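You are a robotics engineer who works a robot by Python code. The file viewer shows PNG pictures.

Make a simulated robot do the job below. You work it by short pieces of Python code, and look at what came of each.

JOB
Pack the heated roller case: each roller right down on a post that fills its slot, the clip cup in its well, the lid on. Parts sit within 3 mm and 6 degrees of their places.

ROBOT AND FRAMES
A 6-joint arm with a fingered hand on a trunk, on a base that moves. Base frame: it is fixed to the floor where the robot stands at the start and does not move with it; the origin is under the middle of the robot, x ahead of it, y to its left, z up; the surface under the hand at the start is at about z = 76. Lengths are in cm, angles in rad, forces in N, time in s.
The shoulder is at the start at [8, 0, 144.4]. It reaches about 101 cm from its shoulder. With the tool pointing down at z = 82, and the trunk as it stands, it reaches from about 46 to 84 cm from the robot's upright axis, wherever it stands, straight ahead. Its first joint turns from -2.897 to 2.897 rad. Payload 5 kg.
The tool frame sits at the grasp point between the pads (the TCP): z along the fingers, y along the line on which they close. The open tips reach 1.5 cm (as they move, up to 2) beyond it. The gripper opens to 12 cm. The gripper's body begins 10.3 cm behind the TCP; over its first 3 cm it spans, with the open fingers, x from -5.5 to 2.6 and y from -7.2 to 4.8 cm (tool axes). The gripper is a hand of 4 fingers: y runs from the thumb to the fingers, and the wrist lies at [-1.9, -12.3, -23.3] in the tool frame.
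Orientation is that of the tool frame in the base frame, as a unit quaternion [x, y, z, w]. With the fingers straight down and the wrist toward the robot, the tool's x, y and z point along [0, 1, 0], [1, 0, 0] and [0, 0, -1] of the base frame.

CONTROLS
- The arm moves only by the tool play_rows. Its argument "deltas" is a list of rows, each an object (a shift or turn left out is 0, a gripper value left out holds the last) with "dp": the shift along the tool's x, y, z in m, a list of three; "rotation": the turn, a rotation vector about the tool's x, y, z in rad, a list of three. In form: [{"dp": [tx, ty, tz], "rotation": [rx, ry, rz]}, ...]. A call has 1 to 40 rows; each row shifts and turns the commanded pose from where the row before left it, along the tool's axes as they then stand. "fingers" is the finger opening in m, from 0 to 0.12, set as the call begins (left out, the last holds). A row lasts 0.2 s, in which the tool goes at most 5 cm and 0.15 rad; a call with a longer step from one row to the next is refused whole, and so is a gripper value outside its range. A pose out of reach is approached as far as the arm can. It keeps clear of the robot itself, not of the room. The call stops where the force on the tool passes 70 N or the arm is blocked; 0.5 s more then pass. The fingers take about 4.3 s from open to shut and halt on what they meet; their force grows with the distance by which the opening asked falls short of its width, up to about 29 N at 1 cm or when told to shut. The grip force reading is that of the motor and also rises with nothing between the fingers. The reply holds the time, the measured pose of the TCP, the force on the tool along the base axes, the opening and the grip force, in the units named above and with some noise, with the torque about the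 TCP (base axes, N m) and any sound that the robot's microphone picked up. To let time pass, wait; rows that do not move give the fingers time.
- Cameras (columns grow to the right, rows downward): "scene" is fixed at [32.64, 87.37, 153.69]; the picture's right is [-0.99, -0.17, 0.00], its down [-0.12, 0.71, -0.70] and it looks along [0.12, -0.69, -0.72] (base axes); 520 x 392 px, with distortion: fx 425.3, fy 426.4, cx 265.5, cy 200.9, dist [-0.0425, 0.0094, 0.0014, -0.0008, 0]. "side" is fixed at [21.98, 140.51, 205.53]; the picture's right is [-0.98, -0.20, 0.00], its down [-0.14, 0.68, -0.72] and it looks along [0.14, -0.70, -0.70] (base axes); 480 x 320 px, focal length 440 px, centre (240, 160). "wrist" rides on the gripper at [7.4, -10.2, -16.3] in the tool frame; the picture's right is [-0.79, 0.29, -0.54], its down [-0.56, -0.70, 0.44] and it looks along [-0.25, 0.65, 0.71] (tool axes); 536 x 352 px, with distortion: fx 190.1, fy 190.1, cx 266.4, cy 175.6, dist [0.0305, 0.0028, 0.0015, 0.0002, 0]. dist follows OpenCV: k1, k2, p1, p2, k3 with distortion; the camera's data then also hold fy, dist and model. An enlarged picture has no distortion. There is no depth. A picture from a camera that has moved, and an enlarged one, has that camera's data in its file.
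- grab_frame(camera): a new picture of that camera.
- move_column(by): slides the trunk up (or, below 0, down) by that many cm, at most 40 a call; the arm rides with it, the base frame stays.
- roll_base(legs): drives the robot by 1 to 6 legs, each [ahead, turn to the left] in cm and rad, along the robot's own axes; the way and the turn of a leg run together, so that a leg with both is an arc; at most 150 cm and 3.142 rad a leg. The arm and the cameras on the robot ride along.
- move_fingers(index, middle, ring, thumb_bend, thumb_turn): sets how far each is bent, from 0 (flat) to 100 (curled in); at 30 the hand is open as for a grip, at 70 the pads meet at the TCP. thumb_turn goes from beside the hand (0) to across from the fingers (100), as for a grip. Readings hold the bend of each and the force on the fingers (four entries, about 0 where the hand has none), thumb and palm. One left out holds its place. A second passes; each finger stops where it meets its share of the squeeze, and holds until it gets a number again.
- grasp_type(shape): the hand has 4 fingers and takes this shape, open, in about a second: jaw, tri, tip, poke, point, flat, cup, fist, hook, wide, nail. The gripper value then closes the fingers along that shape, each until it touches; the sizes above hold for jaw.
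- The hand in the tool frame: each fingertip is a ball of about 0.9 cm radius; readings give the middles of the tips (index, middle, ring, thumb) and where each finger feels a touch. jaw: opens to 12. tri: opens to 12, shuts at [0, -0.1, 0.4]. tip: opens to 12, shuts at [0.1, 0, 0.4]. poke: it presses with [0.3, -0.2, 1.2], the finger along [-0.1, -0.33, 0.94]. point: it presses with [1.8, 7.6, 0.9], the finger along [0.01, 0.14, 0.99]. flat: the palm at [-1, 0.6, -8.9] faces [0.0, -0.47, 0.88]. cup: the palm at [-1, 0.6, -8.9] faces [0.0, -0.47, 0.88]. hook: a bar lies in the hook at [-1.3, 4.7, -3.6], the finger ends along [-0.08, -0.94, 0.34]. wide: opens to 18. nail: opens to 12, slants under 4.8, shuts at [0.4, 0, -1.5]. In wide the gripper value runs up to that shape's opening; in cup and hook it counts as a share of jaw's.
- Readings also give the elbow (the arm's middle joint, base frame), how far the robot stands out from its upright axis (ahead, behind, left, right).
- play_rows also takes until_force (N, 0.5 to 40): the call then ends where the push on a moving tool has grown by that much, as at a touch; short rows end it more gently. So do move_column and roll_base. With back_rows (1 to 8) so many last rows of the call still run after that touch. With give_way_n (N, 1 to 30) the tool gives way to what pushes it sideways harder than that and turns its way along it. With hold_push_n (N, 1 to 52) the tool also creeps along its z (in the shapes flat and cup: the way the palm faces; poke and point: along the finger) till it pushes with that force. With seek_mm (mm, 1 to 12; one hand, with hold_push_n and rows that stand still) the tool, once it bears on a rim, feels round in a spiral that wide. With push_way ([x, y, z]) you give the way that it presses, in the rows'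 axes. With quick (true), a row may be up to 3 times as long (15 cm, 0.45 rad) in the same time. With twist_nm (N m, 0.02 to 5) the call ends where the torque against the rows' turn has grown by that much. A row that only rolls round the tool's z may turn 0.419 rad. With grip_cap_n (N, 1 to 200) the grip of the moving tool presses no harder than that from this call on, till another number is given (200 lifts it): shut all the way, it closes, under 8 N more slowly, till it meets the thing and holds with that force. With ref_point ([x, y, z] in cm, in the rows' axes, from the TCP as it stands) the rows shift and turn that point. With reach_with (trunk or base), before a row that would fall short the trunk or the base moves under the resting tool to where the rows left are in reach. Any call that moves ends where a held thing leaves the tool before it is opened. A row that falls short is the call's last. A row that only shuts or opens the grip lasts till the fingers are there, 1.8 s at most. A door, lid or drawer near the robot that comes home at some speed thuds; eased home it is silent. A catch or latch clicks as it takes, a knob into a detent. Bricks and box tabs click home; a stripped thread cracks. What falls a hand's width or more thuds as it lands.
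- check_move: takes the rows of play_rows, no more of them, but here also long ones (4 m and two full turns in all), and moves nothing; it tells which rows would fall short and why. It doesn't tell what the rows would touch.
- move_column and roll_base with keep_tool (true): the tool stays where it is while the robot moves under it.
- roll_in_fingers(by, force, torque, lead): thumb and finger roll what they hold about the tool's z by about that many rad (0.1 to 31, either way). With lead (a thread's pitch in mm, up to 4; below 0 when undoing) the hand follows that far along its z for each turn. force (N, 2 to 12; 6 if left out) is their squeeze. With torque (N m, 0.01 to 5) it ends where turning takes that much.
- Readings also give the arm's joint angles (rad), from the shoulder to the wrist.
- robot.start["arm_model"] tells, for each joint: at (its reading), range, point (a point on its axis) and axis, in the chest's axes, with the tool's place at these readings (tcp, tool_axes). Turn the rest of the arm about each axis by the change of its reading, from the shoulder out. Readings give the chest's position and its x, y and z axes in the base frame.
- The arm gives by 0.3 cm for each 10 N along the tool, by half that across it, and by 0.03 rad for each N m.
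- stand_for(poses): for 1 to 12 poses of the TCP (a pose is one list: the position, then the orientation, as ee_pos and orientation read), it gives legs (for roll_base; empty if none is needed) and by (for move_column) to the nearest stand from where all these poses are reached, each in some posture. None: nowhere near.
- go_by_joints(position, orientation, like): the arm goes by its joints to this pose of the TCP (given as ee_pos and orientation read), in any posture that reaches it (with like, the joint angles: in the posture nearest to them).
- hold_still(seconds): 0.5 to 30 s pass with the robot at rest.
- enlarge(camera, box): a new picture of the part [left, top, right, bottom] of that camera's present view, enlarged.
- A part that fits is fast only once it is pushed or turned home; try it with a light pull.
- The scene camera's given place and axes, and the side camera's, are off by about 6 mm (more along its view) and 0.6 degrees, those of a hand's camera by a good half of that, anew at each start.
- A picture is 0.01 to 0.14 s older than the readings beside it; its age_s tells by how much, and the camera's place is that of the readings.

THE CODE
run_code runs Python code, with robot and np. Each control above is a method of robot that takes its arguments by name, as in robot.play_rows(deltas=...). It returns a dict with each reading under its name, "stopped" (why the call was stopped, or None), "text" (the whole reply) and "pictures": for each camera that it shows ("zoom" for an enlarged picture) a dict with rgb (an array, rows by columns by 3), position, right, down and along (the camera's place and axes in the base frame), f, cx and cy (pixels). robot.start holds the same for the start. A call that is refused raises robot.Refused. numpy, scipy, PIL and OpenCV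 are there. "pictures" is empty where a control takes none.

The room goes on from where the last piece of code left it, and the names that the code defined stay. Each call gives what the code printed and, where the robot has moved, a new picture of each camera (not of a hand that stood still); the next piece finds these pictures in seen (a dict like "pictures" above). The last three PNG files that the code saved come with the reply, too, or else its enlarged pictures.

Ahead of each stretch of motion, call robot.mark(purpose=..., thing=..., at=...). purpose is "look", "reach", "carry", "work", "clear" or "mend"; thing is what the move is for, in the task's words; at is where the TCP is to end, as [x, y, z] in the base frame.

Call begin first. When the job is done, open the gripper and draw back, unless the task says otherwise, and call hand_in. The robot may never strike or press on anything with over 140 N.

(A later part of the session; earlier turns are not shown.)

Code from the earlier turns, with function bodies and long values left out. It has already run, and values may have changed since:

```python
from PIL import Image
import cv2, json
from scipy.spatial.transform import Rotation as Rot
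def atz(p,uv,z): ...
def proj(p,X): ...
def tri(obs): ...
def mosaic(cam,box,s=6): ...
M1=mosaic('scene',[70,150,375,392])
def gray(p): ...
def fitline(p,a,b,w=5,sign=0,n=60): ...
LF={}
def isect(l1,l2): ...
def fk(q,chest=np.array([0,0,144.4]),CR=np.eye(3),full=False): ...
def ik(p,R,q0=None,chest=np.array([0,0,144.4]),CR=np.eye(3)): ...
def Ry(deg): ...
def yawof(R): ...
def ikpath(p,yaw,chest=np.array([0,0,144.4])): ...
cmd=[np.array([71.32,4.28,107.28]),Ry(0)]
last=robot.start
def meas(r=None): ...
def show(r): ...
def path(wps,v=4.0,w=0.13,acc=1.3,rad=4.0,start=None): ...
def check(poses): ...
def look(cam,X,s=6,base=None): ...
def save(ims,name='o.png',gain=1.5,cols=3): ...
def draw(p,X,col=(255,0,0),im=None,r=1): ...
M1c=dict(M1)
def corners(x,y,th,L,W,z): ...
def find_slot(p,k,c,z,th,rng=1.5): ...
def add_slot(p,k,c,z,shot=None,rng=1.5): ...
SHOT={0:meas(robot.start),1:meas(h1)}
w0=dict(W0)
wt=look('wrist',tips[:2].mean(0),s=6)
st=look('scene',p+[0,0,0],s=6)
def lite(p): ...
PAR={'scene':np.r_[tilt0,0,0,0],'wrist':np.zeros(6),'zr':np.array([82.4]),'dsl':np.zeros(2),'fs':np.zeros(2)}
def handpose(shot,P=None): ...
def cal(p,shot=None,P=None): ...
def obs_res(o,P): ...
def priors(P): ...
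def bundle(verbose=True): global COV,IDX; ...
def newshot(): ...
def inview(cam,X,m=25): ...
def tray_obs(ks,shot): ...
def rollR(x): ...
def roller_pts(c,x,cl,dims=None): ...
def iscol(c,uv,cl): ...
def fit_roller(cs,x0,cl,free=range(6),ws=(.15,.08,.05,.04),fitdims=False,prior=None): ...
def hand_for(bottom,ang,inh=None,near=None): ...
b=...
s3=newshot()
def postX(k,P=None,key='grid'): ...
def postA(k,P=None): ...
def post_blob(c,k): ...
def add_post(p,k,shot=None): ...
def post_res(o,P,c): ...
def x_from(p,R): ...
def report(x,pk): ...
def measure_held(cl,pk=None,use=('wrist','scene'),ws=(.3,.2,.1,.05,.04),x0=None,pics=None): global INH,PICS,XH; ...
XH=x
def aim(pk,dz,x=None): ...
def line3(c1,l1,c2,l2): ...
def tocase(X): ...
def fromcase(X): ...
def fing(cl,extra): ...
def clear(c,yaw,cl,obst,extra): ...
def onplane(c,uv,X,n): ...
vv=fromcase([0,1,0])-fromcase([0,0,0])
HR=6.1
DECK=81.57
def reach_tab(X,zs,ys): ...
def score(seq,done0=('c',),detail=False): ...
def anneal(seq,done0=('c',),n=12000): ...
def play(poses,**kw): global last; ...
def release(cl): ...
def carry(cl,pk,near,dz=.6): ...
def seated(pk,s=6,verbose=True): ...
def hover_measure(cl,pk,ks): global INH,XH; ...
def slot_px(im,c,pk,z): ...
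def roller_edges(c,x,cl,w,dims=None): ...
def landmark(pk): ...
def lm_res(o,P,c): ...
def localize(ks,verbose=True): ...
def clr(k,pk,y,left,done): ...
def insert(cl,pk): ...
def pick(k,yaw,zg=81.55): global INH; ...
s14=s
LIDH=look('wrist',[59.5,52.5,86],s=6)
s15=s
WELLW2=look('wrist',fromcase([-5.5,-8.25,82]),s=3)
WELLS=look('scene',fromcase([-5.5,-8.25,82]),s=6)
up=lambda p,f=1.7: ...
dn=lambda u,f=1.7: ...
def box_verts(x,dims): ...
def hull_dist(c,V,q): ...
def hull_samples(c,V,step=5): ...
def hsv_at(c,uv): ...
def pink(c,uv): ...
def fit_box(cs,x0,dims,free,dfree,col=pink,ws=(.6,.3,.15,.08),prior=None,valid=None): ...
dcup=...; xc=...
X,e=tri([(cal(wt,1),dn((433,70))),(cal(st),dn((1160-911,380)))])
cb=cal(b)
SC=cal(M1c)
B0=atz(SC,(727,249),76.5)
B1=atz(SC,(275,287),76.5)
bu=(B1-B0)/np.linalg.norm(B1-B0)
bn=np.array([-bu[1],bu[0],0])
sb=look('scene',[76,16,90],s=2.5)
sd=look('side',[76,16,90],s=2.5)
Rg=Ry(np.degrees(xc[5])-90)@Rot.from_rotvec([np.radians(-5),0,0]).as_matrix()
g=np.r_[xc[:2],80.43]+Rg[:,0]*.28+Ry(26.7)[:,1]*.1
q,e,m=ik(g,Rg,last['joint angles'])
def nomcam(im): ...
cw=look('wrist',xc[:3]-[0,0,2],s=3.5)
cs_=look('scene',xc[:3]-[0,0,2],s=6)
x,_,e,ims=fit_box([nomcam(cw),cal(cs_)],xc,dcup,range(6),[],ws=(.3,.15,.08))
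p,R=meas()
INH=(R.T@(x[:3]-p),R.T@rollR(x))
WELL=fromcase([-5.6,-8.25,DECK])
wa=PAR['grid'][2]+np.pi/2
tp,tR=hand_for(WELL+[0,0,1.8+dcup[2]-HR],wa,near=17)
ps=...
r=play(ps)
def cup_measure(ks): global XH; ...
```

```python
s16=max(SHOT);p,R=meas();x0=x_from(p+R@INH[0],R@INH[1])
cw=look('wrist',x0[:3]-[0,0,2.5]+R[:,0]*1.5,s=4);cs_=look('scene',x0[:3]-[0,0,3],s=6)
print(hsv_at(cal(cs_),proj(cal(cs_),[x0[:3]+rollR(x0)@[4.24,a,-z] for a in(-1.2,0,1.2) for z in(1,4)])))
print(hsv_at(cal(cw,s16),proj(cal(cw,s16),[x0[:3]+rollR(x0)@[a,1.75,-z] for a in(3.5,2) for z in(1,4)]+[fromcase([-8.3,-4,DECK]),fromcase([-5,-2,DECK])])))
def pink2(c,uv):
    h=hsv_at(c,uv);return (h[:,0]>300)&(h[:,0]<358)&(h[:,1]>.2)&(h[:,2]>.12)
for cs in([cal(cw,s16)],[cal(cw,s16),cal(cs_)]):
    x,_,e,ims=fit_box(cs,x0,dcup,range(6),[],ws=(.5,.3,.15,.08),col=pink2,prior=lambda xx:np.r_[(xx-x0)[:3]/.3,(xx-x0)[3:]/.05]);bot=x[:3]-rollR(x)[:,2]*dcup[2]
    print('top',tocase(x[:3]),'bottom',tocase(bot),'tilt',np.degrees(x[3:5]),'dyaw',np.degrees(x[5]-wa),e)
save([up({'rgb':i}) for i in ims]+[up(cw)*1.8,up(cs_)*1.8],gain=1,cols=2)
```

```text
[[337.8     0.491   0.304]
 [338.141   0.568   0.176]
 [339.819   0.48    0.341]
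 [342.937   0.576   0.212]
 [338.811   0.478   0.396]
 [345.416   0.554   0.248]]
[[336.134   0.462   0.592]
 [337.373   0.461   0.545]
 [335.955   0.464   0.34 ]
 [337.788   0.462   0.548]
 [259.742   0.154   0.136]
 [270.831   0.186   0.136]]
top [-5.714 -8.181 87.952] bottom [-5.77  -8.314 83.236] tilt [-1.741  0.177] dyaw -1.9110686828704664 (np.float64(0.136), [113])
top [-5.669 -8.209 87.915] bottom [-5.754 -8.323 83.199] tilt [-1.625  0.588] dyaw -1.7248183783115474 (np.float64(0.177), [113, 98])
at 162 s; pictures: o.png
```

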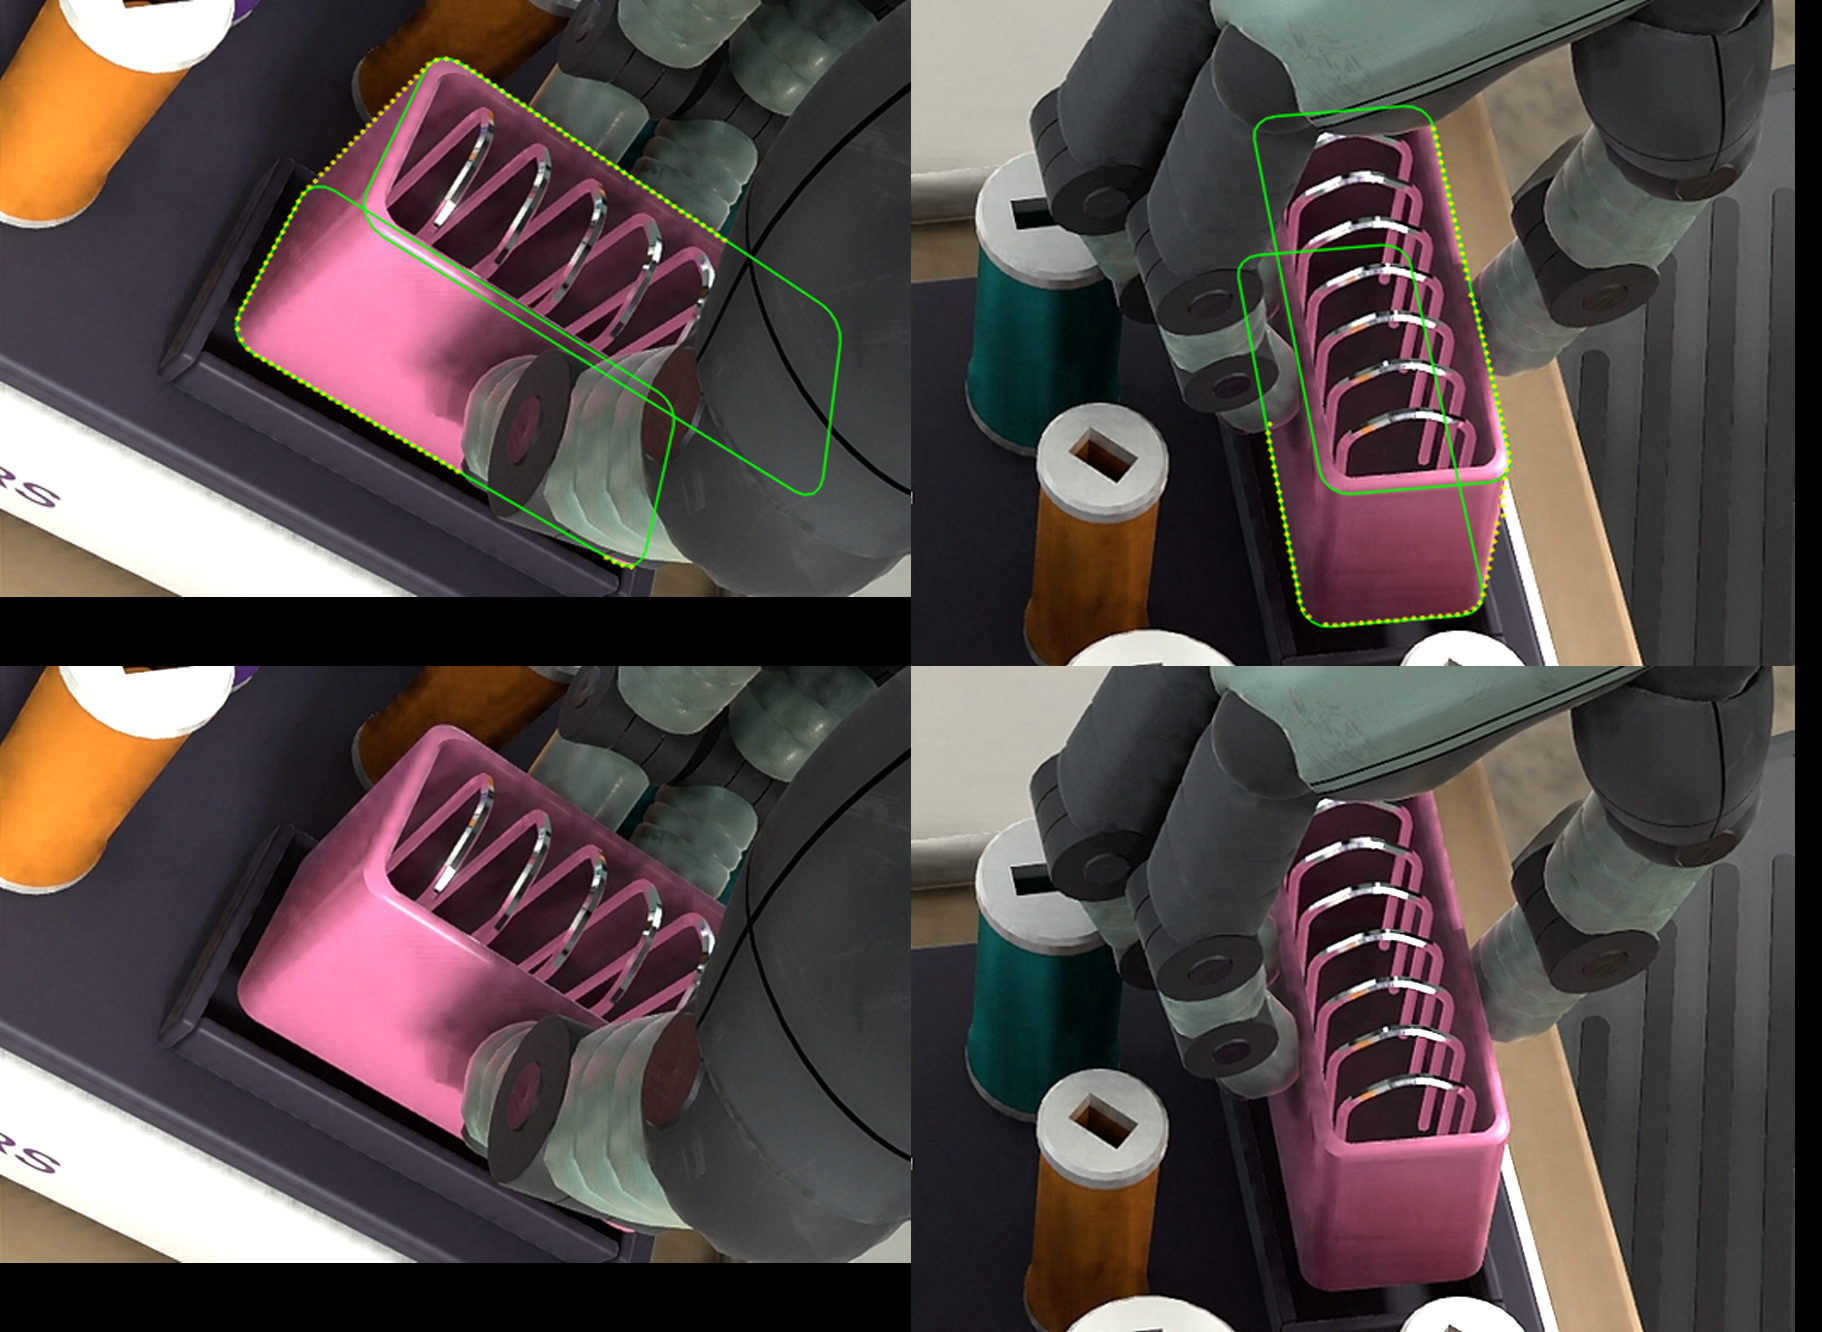

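```python
XH=x;c1=cal(WELLS);c2=cal(WELLW2,s15);E={}
for nm,c,a_,b_ in[('vmin',c1,(1250-911,207),(1400-911,196)),('umin',c1,(1414-911,210),(1476-911,520)),('vmax',c2,(330,122),(470,59)),('umax',c2,(480,66),(648,390))]:
    l=fitline(c,dn(a_),dn(b_),w=2.5,n=30);E[nm]=tocase([atz(c,u,DECK) for u in l[:2]]);print(nm,E[nm][:,:2].ravel(),l[2])
uc=(E['umin'][:,0].mean()+E['umax'][:,0].mean())/2;vc=(E['vmin'][:,1].mean()+E['vmax'][:,1].mean())/2;print(uc,vc)
assert abs(uc+5.6)<.12 and abs(vc+8.25)<.12
WELL=fromcase([(uc-5.6)/2,(vc-8.25)/2,DECK])
D=Rot.from_rotvec([0,0,wa]).as_matrix()@rollR(XH).T;top=WELL+[0,0,1.25+dcup[2]];tp=top+D@(cmd[0]-XH[:3]);tR=D@cmd[1];print(tp-cmd[0])
mid=((tp+cmd[0])/2+np.r_[(tp-cmd[0])[:2]*.3,0],Rot.from_matrix([tR,cmd[1]]).mean([.8,.2]).as_matrix())
r=play([mid]+[(tp-[0,0,z],tR) for z in(0,.15,.3,.5,.7,.9,1.1,1.25,1.4,1.55,1.7,1.85)],until_force=3.5)
p,R=meas();x0=np.r_[WELL+[0,0,dcup[2]],0,0,wa];s=localize('gj')
cw=look('wrist',x0[:3]-[0,0,2.5]+R[:,0]*1.5,s=4);cs_=look('scene',x0[:3]-[0,0,3],s=6)
x,_,e,ims=fit_box([cal(cw,s),cal(cs_)],x0,dcup-[0,0,1,0,0],range(6),[],ws=(.4,.2,.1),col=pink2,prior=lambda xx:np.r_[(xx-x0)[:3]/.3,(xx-x0)[3:]/.05])
print('top',tocase(x[:3]),'tilt',np.degrees(x[3:5]),'dyaw',np.degrees(x[5]-wa),e)
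save([up(cw)*1.,up(cs_)*1.],gain=2.2,cols=2)
```

```text
vmin [ -4.157 -12.515  -7.285 -12.526] 0.2540978265208895
umin [ -7.477 -12.08   -7.089  -4.822] 0.9657360257601033
vmax [-6.454 -3.907 -3.799 -3.917] 0.10820117523306627
umax [ -3.731  -4.154  -3.736 -12.329] 0.06953013963962879
-5.508526709353814 -8.216332054781379
[ 0.114  0.029 -0.368]
t 164.5 stop stopped in row 10: the force on the tool changed by as much as was asked; the commanded pose now lies on the row's line, as far along as the tool got pos [30.37 38.8  85.95] yaw 17.34 z-axis [0.069 0.036] | meas-cmd [-0.093  0.159  0.   ] [-0.09 -0.01  0.28]
   F [-2.2, 2.0, -0.7] T [-0.04, -0.07, 0.09] gap 2.99 grip 10.8 ff [6.2, 6.9, 0.0, 0.1, 10.7, 0.0] tips [[1.12, 2.27, 0.52], [-1.1, 2.32, 0.4], [-3.38, -0.48, -7.8], [0.01, -2.59, 0.31]]
    {'touch': [[1.12, 1.53, 0.34], [-1.07, 1.49, 0.23], None, [0.11, -1.95, 0.35]], "joints allow a turn about the tool's z of": [1.047, -2.618], 'stopped in row 10': "the force on the tool changed by as much as was asked; the commanded pose now lies on the row's line, as far along as the tool got"}
  LM g [ 0.165 -0.02 ] [1.095 0.691] 0.05 True
  LM j [ 0.153 -0.012] [1.695 0.691] 0.04 True
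shot 17 [-0.001 -0.002  0.007] [-0.121  0.038 -0.044] 1.0118684049429236
top [-5.594 -8.124 86.502] tilt [-0.208  0.451] dyaw 0.8482973650111363 (np.float64(0.254), [73, 89])
at 165 s; pictures: scene, wrist, side, o.png
```

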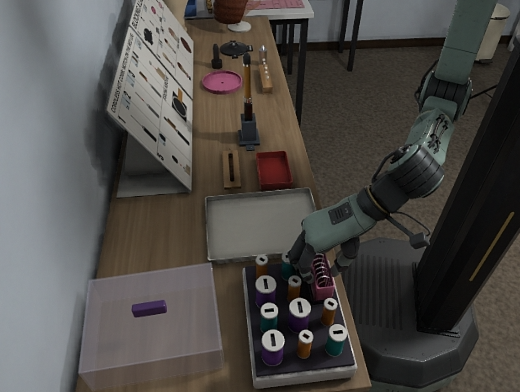

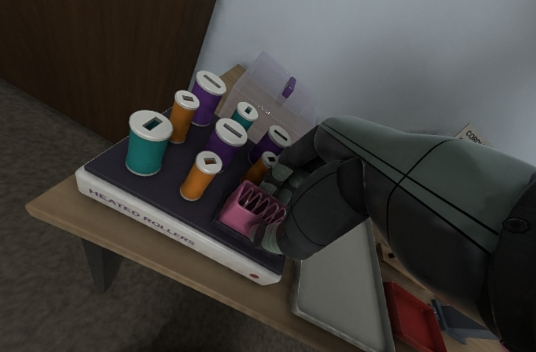

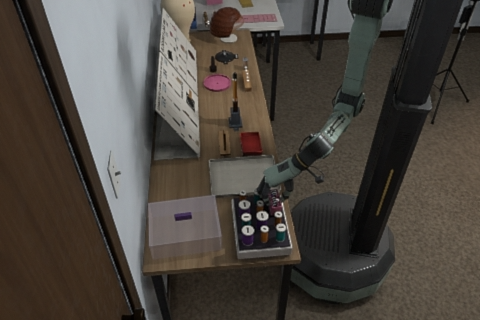

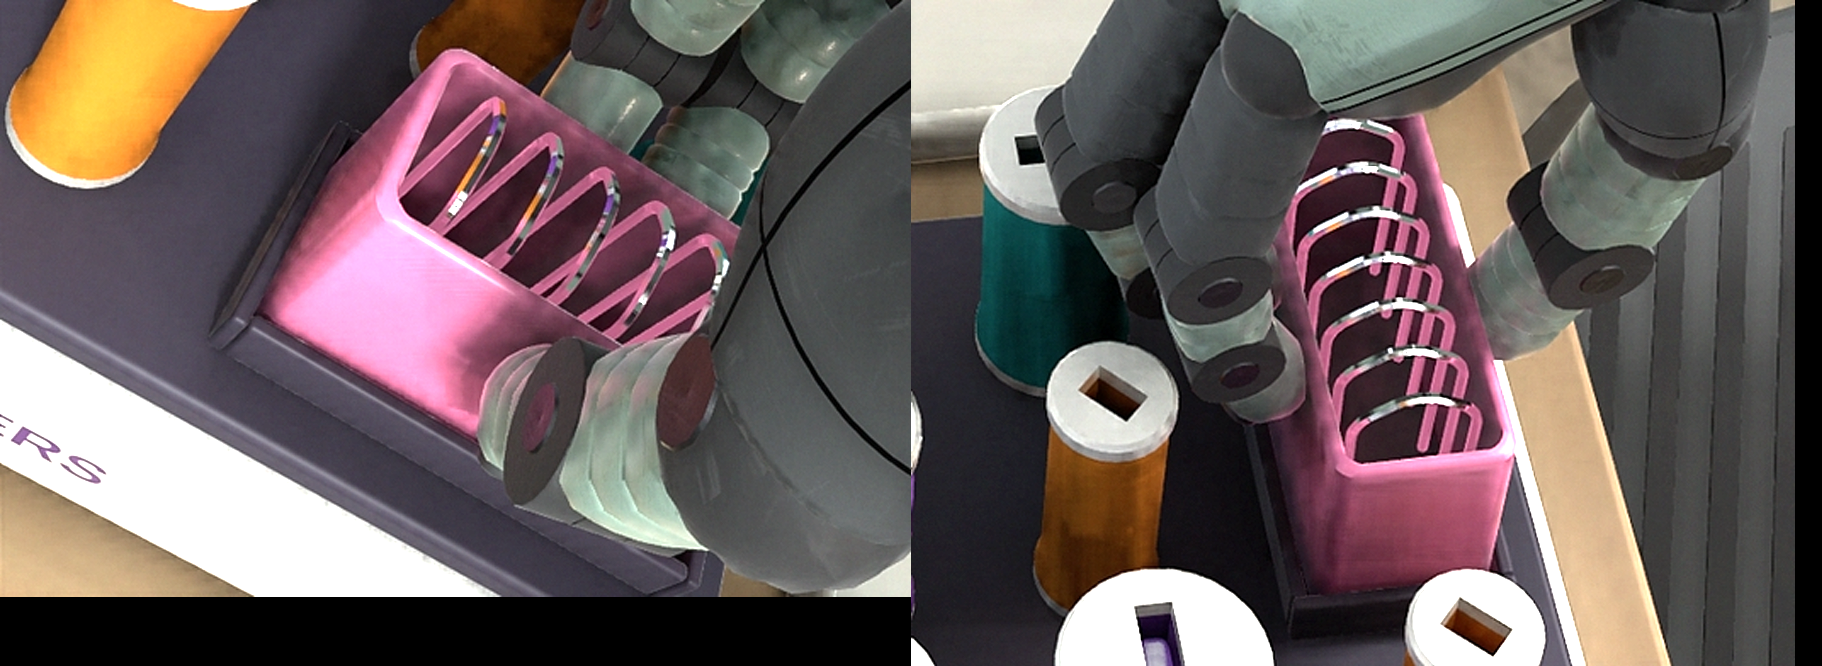

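```python
print(last['bend'])
def purple(c,uv):
    h=hsv_at(c,uv);return (h[:,0]>250)&(h[:,0]<295)&(h[:,1]>.33)
HS=look('scene',[59.5,52.5,85.5],s=6);HW=look('wrist',[59.5,52.5,85.5],s=6);s17=s
xh,dh,e,ims=fit_box([cal(HS),cal(LIDH,s14),cal(HW,s17)],[59.9,52.2,86.6,0,0,np.radians(20.7)],[6,1.6,2.2,.3],[0,1,2,5],[0,1,2],col=purple,ws=(.8,.4,.2,.1));print(xh,np.degrees(xh[5]),dh,e);save(ims,gain=.8)
SC=cal(M1c)
LF['lidB']=fitline(M1c,(45,1346),(905,1195),w=4)
for z in(84.4,84.6):
    C=np.array([atz(SC,isect(LF[a_],LF[b_]),z) for a_,b_ in[('lidL','lidT'),('lidT','lidR'),('lidR','lidB'),('lidB','lidL')]]);print(z,C.mean(0),np.linalg.norm(C-np.roll(C,-1,0),axis=1),np.degrees(np.arctan2(*(C-np.roll(C,-1,0)).T[1::-1]))%90)
for dz in(0,-5,-10,-15,-20):
    ch=np.array([0,0,144.4+dz])
    print(dz,[np.r_[ikpath(X,y,ch)[0][[1,3,5]],ikpath(X,y,ch)[1:]].round(2) for X,y in[([*xh[:2],86],110.7),([*xh[:2],99],110.7),([34,45,99],17),([34,45,90],17)]])
Image.fromarray(np.clip(np.vstack([np.hstack([cv2.resize(M1['rgb'][y:y+150,x:x+150],None,fx=4,fy=4,interpolation=cv2.INTER_CUBIC) for x,y in row_]) for row_ in[[(60,740),(760,640),(820,1170)],[(10,1300),(1060,1295),(1610,1230)]]])*1.8,0,255).astype(np.uint8)).save('o2.png')
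```

```text
[61.0, 61.0, 100.0, 59.0, 100.0]
[60.039 51.975 86.615  0.     0.     0.361] 20.667381278362782 [5.891 1.488 2.116 0.3  ] (np.float64(0.145), [89, 45, 20])
84.4 [59.92  52.075 84.4  ] [24.036 18.543 24.074 18.606] [20.707 20.757 20.857 20.641]
84.6 [59.842 52.175 84.6  ] [23.967 18.49  24.005 18.552] [20.707 20.757 20.857 20.641]
0 [array([ 1.01,  0.21, -1.07,  3.44,  0.17]), array([ 1.07,  0.43, -1.37,  0.  ,  0.4 ]), array([ 0.22,  1.98, -1.74,  0.  ,  0.26]), array([ 0.13,  1.81, -1.52,  0.  ,  0.49])]
-5 [array([ 1.07,  0.21, -1.15,  1.77,  0.17]), array([ 1.04,  0.65, -1.51,  0.  ,  0.49]), array([ 0.28,  2.06, -1.87,  0.  ,  0.14]), array([ 0.17,  1.91, -1.64,  0.  ,  0.36])]
-10 [array([ 1.14,  0.21, -1.23,  0.36,  0.17]), array([ 1.06,  0.76, -1.62,  0.  ,  0.39]), array([ 0.37,  2.11, -1.99,  0.  ,  0.02]), array([ 0.23,  2.  , -1.77,  0.  ,  0.24])]
-15 [array([ 1.05,  0.54, -1.44,  0.  ,  0.51]), array([ 1.1 ,  0.82, -1.7 ,  0.  ,  0.31]), array([ 0.47,  2.15, -2.1 ,  0.  , -0.1 ]), array([ 0.3 ,  2.07, -1.89,  0.  ,  0.11])]
-20 [array([ 1.04,  0.7 , -1.56,  0.  ,  0.45]), array([ 1.16,  0.85, -1.77,  0.  ,  0.24]), array([ 0.58,  2.16, -2.21,  0.  , -0.2 ]), array([ 0.39,  2.12, -2.01,  0.  , -0.  ])]
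at 165 s; pictures: o.png, o2.png
```

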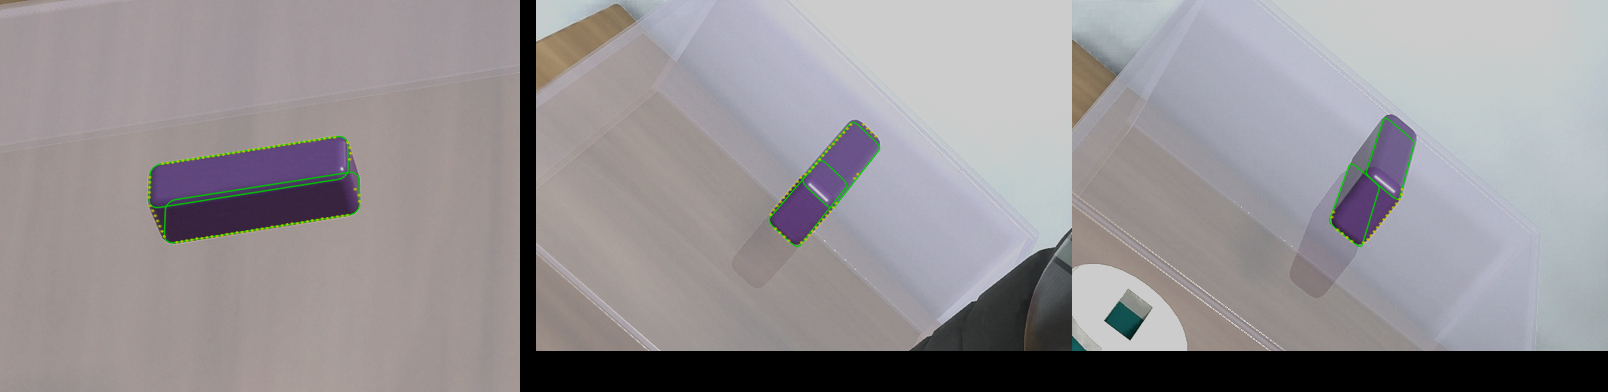

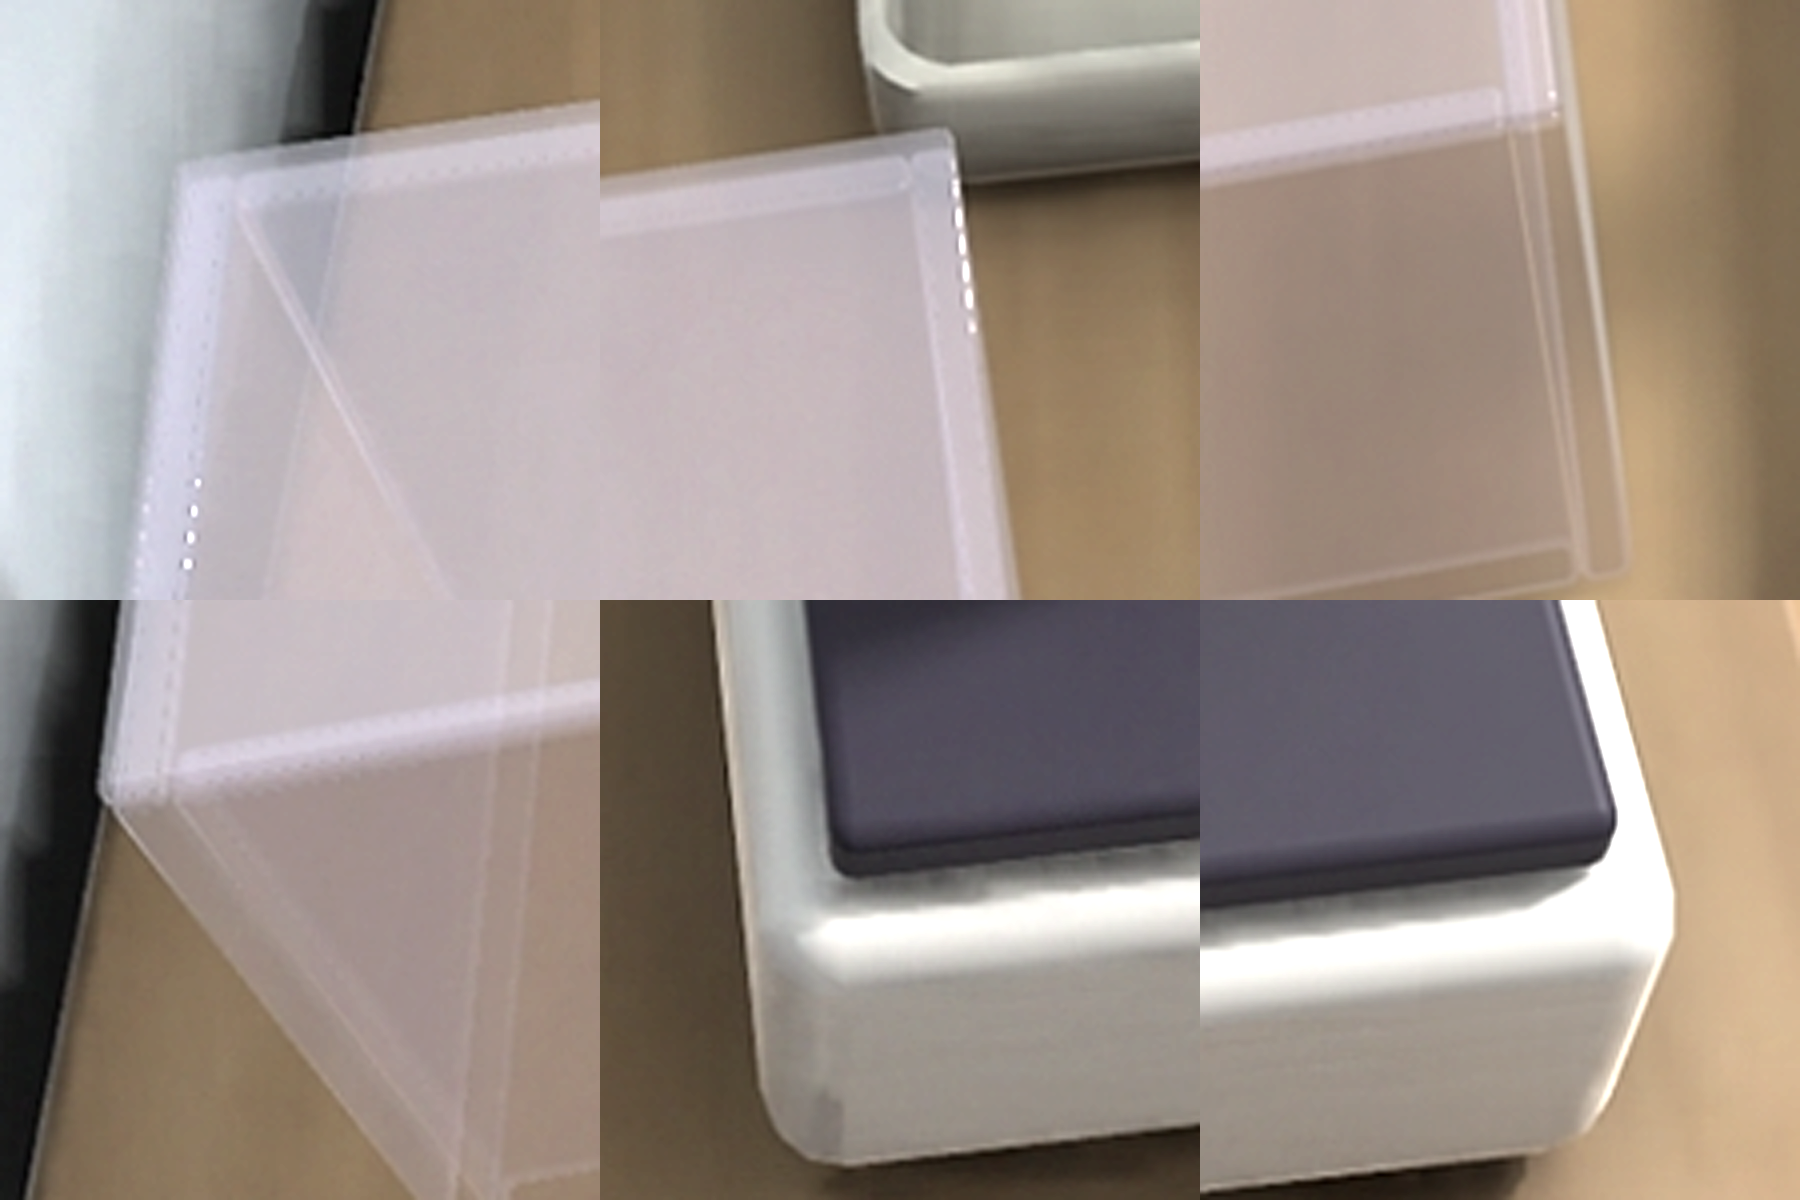

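```python
robot.mark(purpose='clear',thing='clip cup',at=(cmd[0]+[0,0,7]).tolist())
last=robot.move_fingers(thumb_bend=53);show(last);print(last['bend'],last['shape'])
cw=look('wrist',x0[:3]-[0,0,2.5]+R[:,0]*1.5,s=4);cs_=look('scene',x0[:3]-[0,0,3],s=6);s=localize('gj')
x,_,e,ims=fit_box([cal(cw,s),cal(cs_)],x0,dcup-[0,0,1,0,0],range(6),[],ws=(.4,.2,.1),col=pink2,prior=lambda xx:np.r_[(xx-x0)[:3]/.3,(xx-x0)[3:]/.05])
print('top',tocase(x[:3]),'tilt',np.degrees(x[3:5]),'dyaw',np.degrees(x[5]-wa),e)
save([cw,cs_],gain=2.2,cols=2)
```

```text
t 165.6 stop None pos [30.32 38.58 85.92] yaw 17.34 z-axis [0.067 0.037] | meas-cmd [-0.143 -0.061 -0.03 ] [-0.03  0.09  0.28]
   F [-1.6, 0.8, -0.6] T [0.0, -0.05, 0.04] gap 4.47 grip 1.4 ff [0.0, 2.3, 0.0, 0.1, 0.0, 0.1] tips [[1.12, 2.27, 0.52], [-0.94, 2.17, 0.34], [-3.38, -0.48, -7.8], [0.02, -3.5, 0.27]]
    {'mean force': [-1.48, 1.43, 0.17], 'touch': [None, [-1.79, 4.9, -1.33], None, None]}
[61.0, 62.0, 100.0, 55.0, 100.0] fingers
  LM g [0.001 0.087] [1.088 0.686] 0.04 True
  LM j [-0.001  0.064] [1.684 0.688] 0.04 True
shot 18 [0.006 0.001 0.002] [-0.013 -0.083  0.017] 0.6901254708963995
top [-5.79  -8.161 86.381] tilt [ 0.246 -0.491] dyaw 0.07617957114595764 (np.float64(0.448), [95, 89])
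at 166 s; pictures: scene, wrist, side, o.png
```

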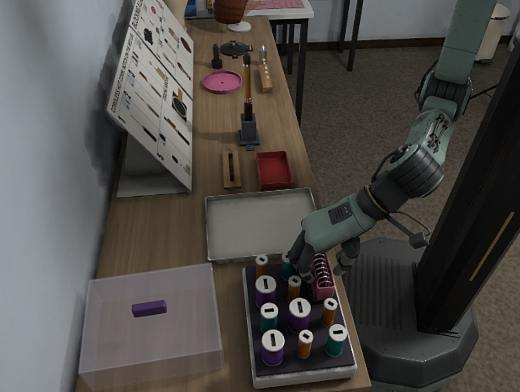

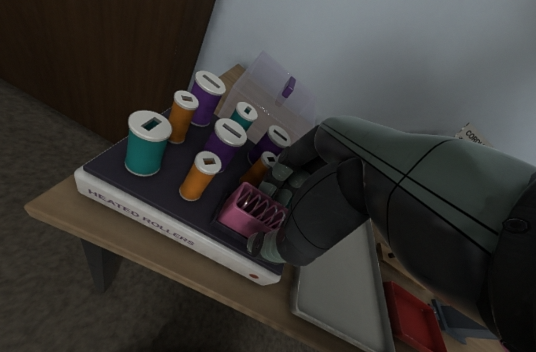

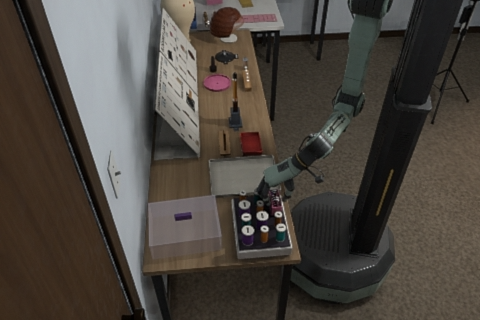

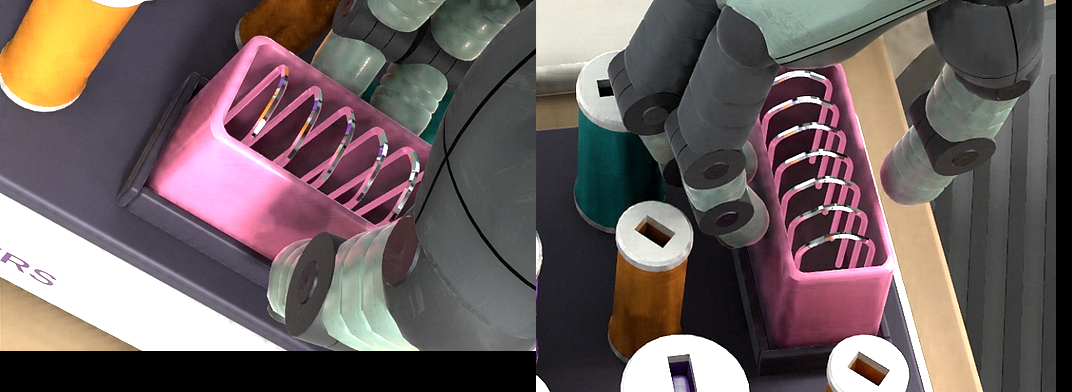

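```python
LA=20.7;Rl=Ry(LA+90);gl=np.array([59.97,52.05,86.08])+Rl[:,1]*.17
c0=cmd[0].copy();st_=[(c0+vv*.12+[0,0,.2],cmd[1]),(c0+vv*.2+[0,0,.6],cmd[1])]
ps=st_+path([(c0+vv*.2+[0,0,9],cmd[1]),(gl+[0,0,15],Rl)],rad=4,start=st_[-1]);print(len(ps))
assert check(ps)
robot.mark(purpose='reach',thing='lid',at=gl.tolist())
r=play(ps);print(r['text'])
for pk in 'abdg':seated(pk)
cs_=look('scene',x0[:3]-[0,0,3],s=6)
x,_,e,ims=fit_box([cal(cs_)],x0,dcup-[0,0,1,0,0],[0,1,5],[],ws=(.4,.2,.1),col=pink2)
print('top',tocase(x[:3]),'dyaw',np.degrees(x[5]-wa),e);save(ims+[cs_['rgb']*1.8],gain=1.1)
```

```text
20
t 169.9 stop None pos [ 59.83  52.24 101.02] yaw 110.73 z-axis [-0.006  0.001] | meas-cmd [-0.08   0.031 -0.06 ] [0.05 0.36 0.03]
   F [0.5, 0.2, -0.3] T [0.01, 0.0, 0.02] gap 4.46 grip 0.0 ff [0.1, 0.0, 0.0, 0.0, 0.0, 0.1] tips [[1.12, 2.27, 0.52], [-1.07, 2.28, 0.43], [-3.38, -0.48, -7.8], [0.02, -3.5, 0.27]]
    {"joints allow a turn about the tool's z of": [2.618, 0.0]}
t: 169.9
ee_pos: [59.83, 52.24, 101.02]
orientation: [-0.18, 0.984, 0.001, -0.003]
wrist_force: [0.5, 0.2, -0.3]
ft_torque: [0.01, 0.0, 0.02]
finger_gap: 4.46
gripper_force: 0.0
shape: fingers
bend: [61.0, 61.0, 100.0, 55.0, 100.0]
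finger forces: [0.1, 0.0, 0.0, 0.0, 0.0, 0.1]
fingertips: [[1.12, 2.27, 0.52], [-1.07, 2.28, 0.43], [-3.38, -0.48, -7.8], [0.02, -3.5, 0.27]]
joint angles: [-0.62, 1.051, 0.0, 0.538, 0.63, -1.435, -1.349]
elbow: [38.53, 21.42, 127.41]
joints allow a turn about the tool's z of: [2.618, 0.0]
trunk travel left (down, up): [-72.4, 11.6]
robot x, y, heading: [0.11, -0.02, -0.001]
stands out: [72.1, 29.6, 59.5, 33.8]
chest position: [0.08, -0.03, 144.42]
chest axes: [[1.0, 0.0, -0.0002], [0.0, 1.0, -0.0002], [0.0002, 0.0002, 1.0]]
seated a (np.float64(0.085), [[36, 30, 5]]) top-post [0.018 0.    1.074] dyaw 0.84
seated b (np.float64(0.066), [[36, 28, 20]]) top-post [-0.012  0.     1.081] dyaw -0.65
seated d (np.float64(0.052), [[36, 28, 15]]) top-post [-0.008  0.     1.115] dyaw 0.13
seated g (np.float64(0.073), [[36, 28, 40]]) top-post [-0.002  0.     1.145] dyaw 1.50
top [-5.719 -8.224 86.289] dyaw 0.1640305044542126 (np.float64(0.257), [143])
at 170 s; pictures: scene, wrist, side, o.png
```

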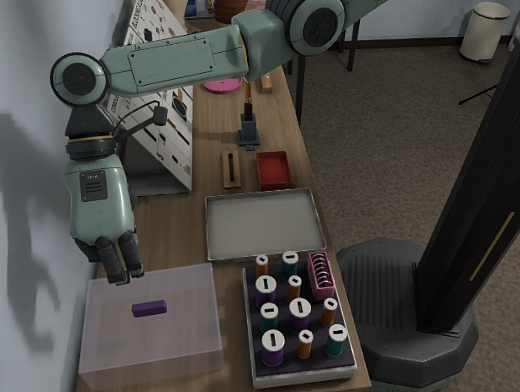

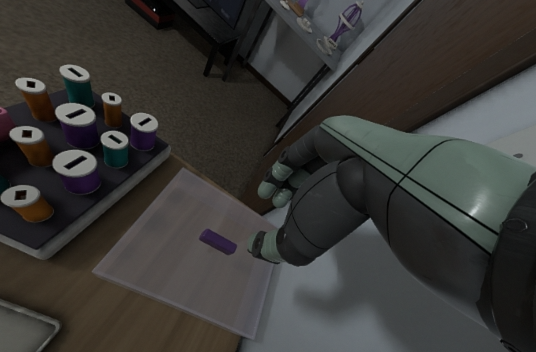

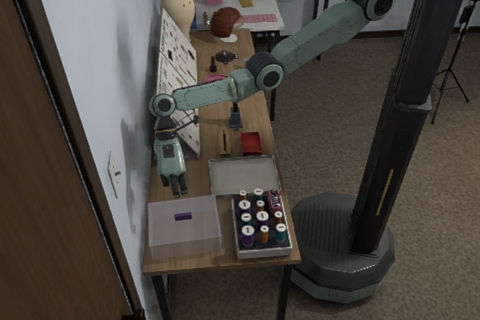

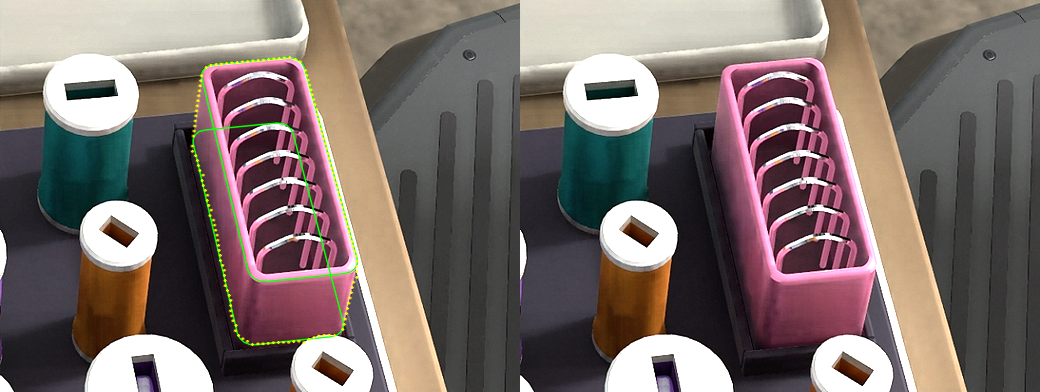

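```python
for pk in 'cefhij':seated(pk)
M3=mosaic('scene',[235,240,370,392]);M3['cx']-=.5;M3['cy']-=.5;M3['cam']='scene';gray(M3);C3=cal(M3);SC=cal(M1c)
for nm,z in[('deckL',DECK-.1),('deckT',DECK-.06),('deckR',DECK-.15),('deckB',DECK-.6)]:
    A=[atz(SC,u,z) for u in LF[nm][:2]];l=fitline(M3,*proj(C3,A),w=3);print(nm,tocase(A)[:,:2].ravel(),'now',tocase([atz(C3,u,z) for u in l[:2]])[:,:2].ravel(),round(l[2],2))
s19=localize('cefha')
HW=look('wrist',[60,52,85.5],s=6)
xh,dh,e,ims=fit_box([cal(HS),cal(HW,s19)],xh,dh,[0,1,2,5],[0,1,2],col=purple,ws=(.4,.2,.1));print(xh,np.degrees(xh[5]),dh,e)
LW=look('wrist',[54,52,84],s=2);DW=look('wrist',fromcase([8.7,8.7,81]),s=5)
def boxdraw(c,x,dims,im=None,col=(0,255,0)):
    im=np.clip(c['rgb']*1.8,0,255).astype(np.uint8) if im is None else im;uv=proj(c,box_verts(np.array(x),dims))
    for u in(uv[:20],uv[20:]):cv2.polylines(im,[(u*16).astype(np.int32)],True,col,1,cv2.LINE_AA,4)
    return im
dl=np.array([24.05,18.55,8.0,.05]);xl=np.array([59.92,52.07,84.4,0,0,np.radians(20.72)])
xd=np.r_[fromcase([0,-2.75,DECK]),0,0,wa]
save([ims[1],boxdraw(cal(LW,s19),xl,dl),boxdraw(cal(DW,s19),xd,[22.9,17.4,.6,.1])],gain=1)
Image.fromarray(np.clip(M3['rgb']*1.7,0,255).astype(np.uint8)).save('o2.png')
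```

```text
seated c (np.float64(0.083), [[36, 25, 16]]) top-post [-0.054  0.     1.109] dyaw -0.02
seated e (np.float64(0.107), [[36, 26, 16]]) top-post [-0.016  0.     1.116] dyaw 0.79
seated f (np.float64(0.081), [[36, 24, 32]]) top-post [0.019 0.    1.09 ] dyaw 0.20
seated h (np.float64(0.08), [[36, 21, 39]]) top-post [0.038 0.    1.053] dyaw -0.24
seated i (np.float64(0.059), [[36, 26, 40]]) top-post [-0.02   0.     1.086] dyaw 1.88
seated j (np.float64(0.056), [[36, 25, 40]]) top-post [0.009 0.    1.165] dyaw -0.46
deckL [  8.753 -13.909   8.768   8.689] now [  8.752 -13.909   8.768   8.689] 0.04
deckT [  8.653 -13.986  -8.665 -13.981] now [  8.653 -13.982  -8.664 -13.975] 0.64
deckR [ -8.681 -13.94   -8.663   8.65 ] now [ -8.671 -13.938  -8.66    8.65 ] 0.06
deckB [ 8.628  8.771 -8.626  8.804] now [ 8.628  8.785 -8.628  8.791] 0.12
  LM c [-0.034  0.04 ] [2.289 0.683] 0.03 True
  LM e [-0.029  0.045] [1.685 0.681] 0.02 True
  LM f [-0.034  0.047] [2.288 0.683] 0.03 True
  LM h [-0.042  0.049] [2.285 0.682] 0.03 True
shot 19 [-0.008 -0.005  0.005] [ 0.024 -0.036 -0.013] 0.3010318977634808
[60.02  52.01  86.701  0.     0.     0.362] 20.7565316781234 [5.883 1.455 2.161 0.3  ] (np.float64(0.142), [90, 55])
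at 170 s; pictures: o.png, o2.png
```

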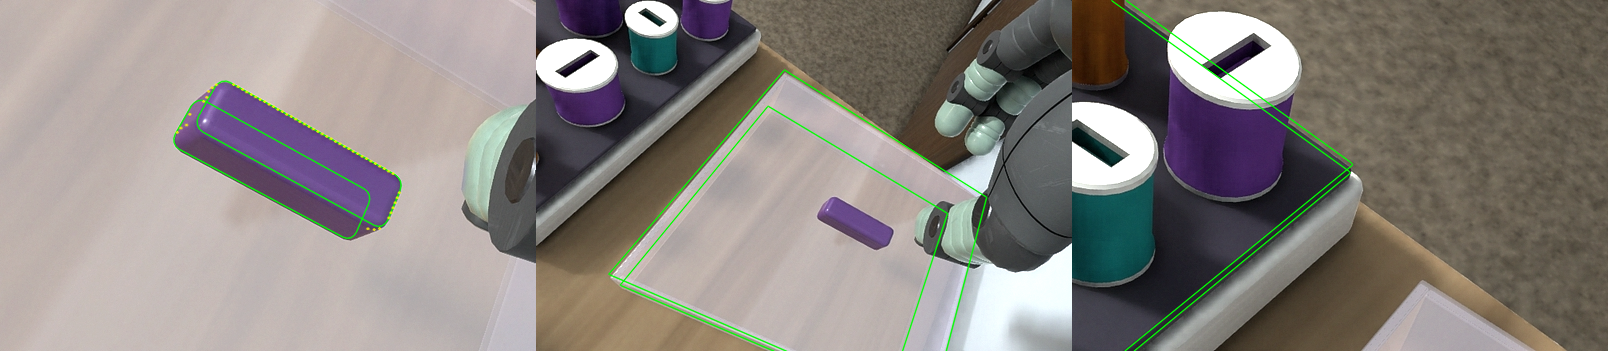

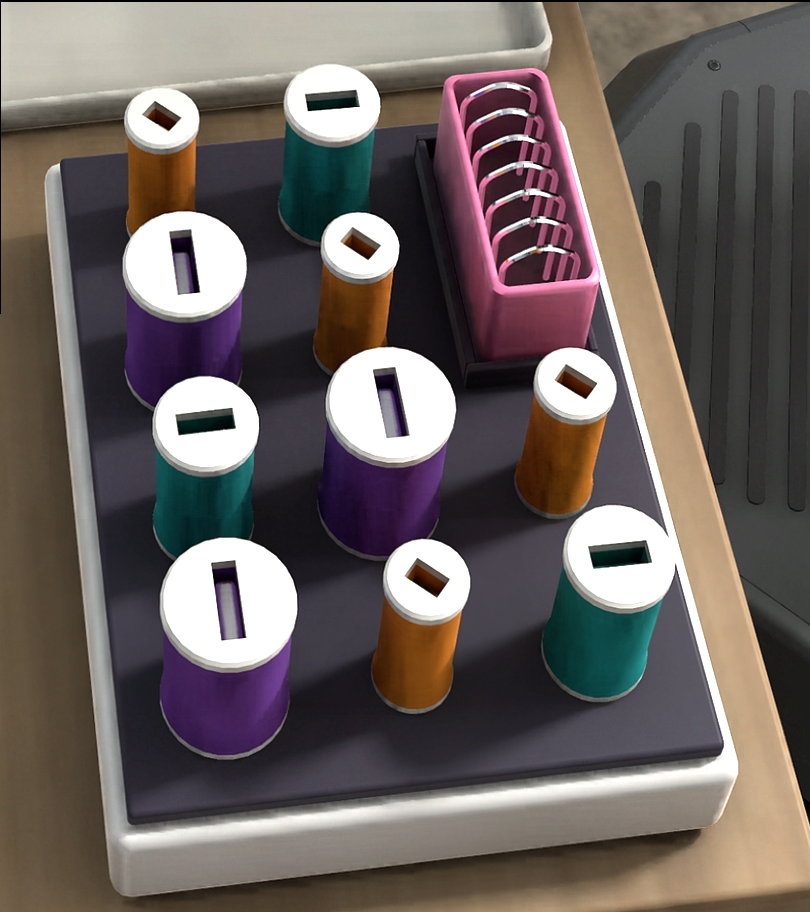

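```python
last=robot.move_column(by=-14.9,until_force=6);cmd[0]=cmd[0]-[0,0,14.9];show(last)
if not last['stopped'] and max(last['finger forces'])<1:
    r=play([tuple(cmd)],fingers=0.0,grip_cap_n=18);print(r['text'])
p,R=meas();save([look('wrist',p,s=4),look('scene',p,s=6),look('side',p,s=6)],gain=1.6)
```

```text
t 179.6 stop None pos [59.83 52.2  86.2 ] yaw 110.51 z-axis [-0.002 -0.   ] | meas-cmd [-0.08  -0.009  0.02 ] [-0.02  0.11 -0.19]
   F [0.2, -0.6, 0.3] T [0.04, 0.02, 0.0] gap 4.46 grip 0.1 ff [0.0, 0.0, 0.0, 0.0, 0.0, 0.1] tips [[1.12, 2.27, 0.52], [-1.07, 2.28, 0.43], [-3.38, -0.48, -7.8], [0.02, -3.5, 0.27]]
t 180.3 stop None pos [59.85 52.21 86.2 ] yaw 110.51 z-axis [-0.002 -0.   ] | meas-cmd [-0.06   0.001  0.02 ] [-0.02  0.11 -0.19]
   F [-0.6, -0.6, 0.6] T [-0.01, 0.01, 0.03] gap 2.3 grip 0.0 ff [0.0, 0.1, 0.1, 0.0, 0.1, 0.0] tips [[1.14, 1.5, 0.48], [-1.04, 1.68, 0.53], [-3.24, -0.77, -6.56], [-0.01, -2.75, 0.34]]
    {'mean force': [0.26, 0.19, 0.18], "joints allow a turn about the tool's z of": [2.618, 0.0]}
t: 180.3
ee_pos: [59.85, 52.21, 86.2]
orientation: [-0.178, 0.984, 0.0, -0.001]
wrist_force: [-0.6, -0.6, 0.6]
mean force: [0.26, 0.19, 0.18]
ft_torque: [-0.01, 0.01, 0.03]
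finger_gap: 2.3
gripper_force: 0.0
shape: tri
bend: [65.0, 64.0, 95.0, 59.0, 100.0]
finger forces: [0.0, 0.1, 0.1, 0.0, 0.1, 0.0]
fingertips: [[1.14, 1.5, 0.48], [-1.04, 1.68, 0.53], [-3.24, -0.77, -6.56], [-0.01, -2.75, 0.34]]
joint angles: [-0.62, 1.049, 0.0, 0.543, 0.628, -1.433, -1.347]
elbow: [38.32, 21.3, 112.64]
joints allow a turn about the tool's z of: [2.618, 0.0]
trunk travel left (down, up): [-57.5, 26.5]
robot x, y, heading: [0.11, -0.02, -0.001]
stands out: [72.0, 29.6, 59.1, 33.8]
chest position: [0.09, 0.06, 129.67]
chest axes: [[1.0, 0.0, -0.0001], [0.0, 1.0, -0.0002], [0.0001, 0.0002, 1.0]]
at 181 s; pictures: scene, wrist, side, o.png
```

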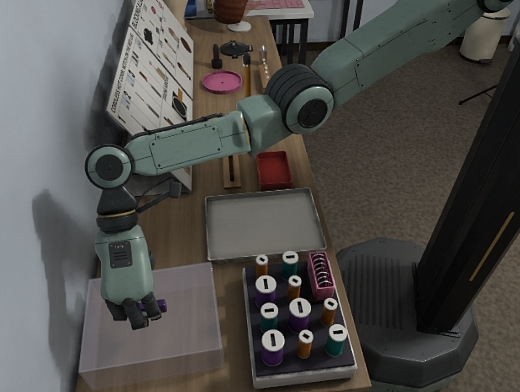

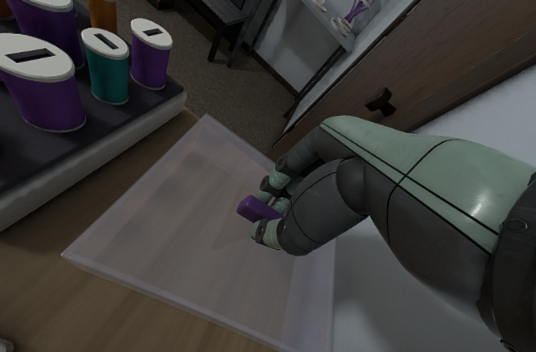

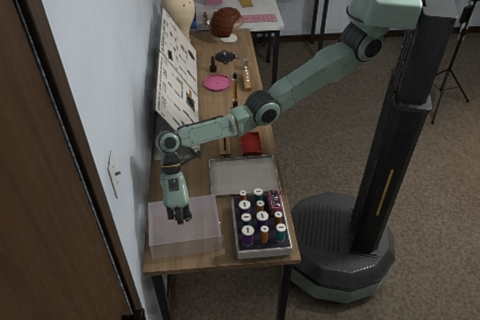

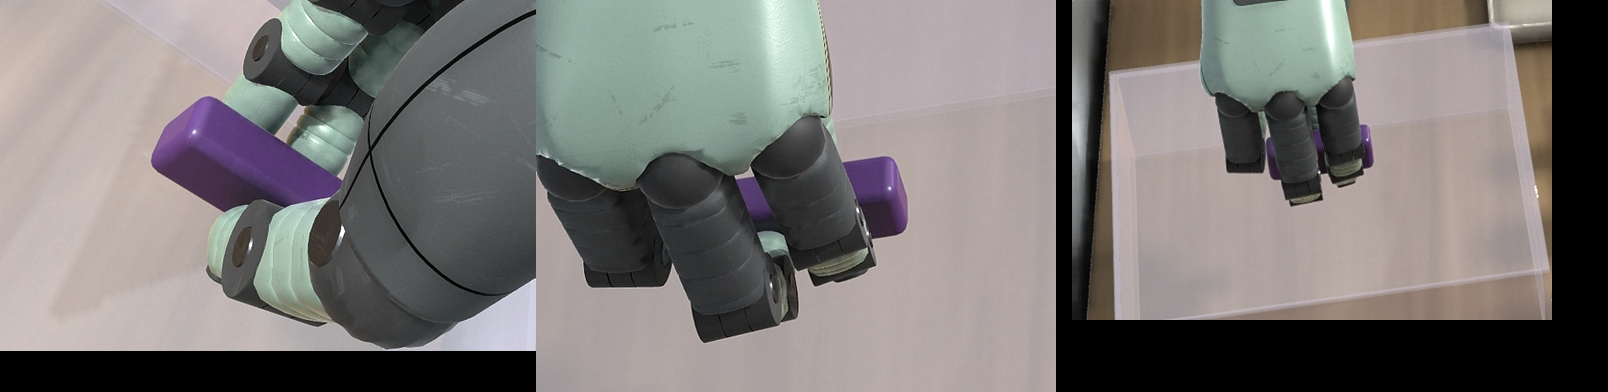

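```python
r=play([tuple(cmd)]*4,fingers=0.0,grip_cap_n=18)
p,R=meas();save([look('wrist',p,s=4),look('scene',p,s=3)],gain=1.6)
```

```text
t 181.9 stop None pos [59.84 52.22 86.23] yaw 110.39 z-axis [-0.004 -0.001] | meas-cmd [-0.07   0.011  0.05 ] [-0.04  0.23 -0.31]
   F [0.1, 0.7, 1.4] T [0.04, 0.04, -0.06] gap 0.68 grip 18.2 ff [10.9, 7.7, 0.0, 0.0, 18.0, 0.1] tips [[1.24, 0.78, 0.54], [-1.09, 0.9, 0.54], [-3.27, -0.61, -7.61], [0.05, -2.17, 0.45]]
    {'mean force': [-0.3, 0.64, 0.78], 'touch': [[1.16, 0.3, 0.45], [-1.17, 0.2, 0.47], None, [-0.07, -1.45, 0.43]], "joints allow a turn about the tool's z of": [2.618, 0.0]}
at 182 s; pictures: scene, wrist, side, o.png
```

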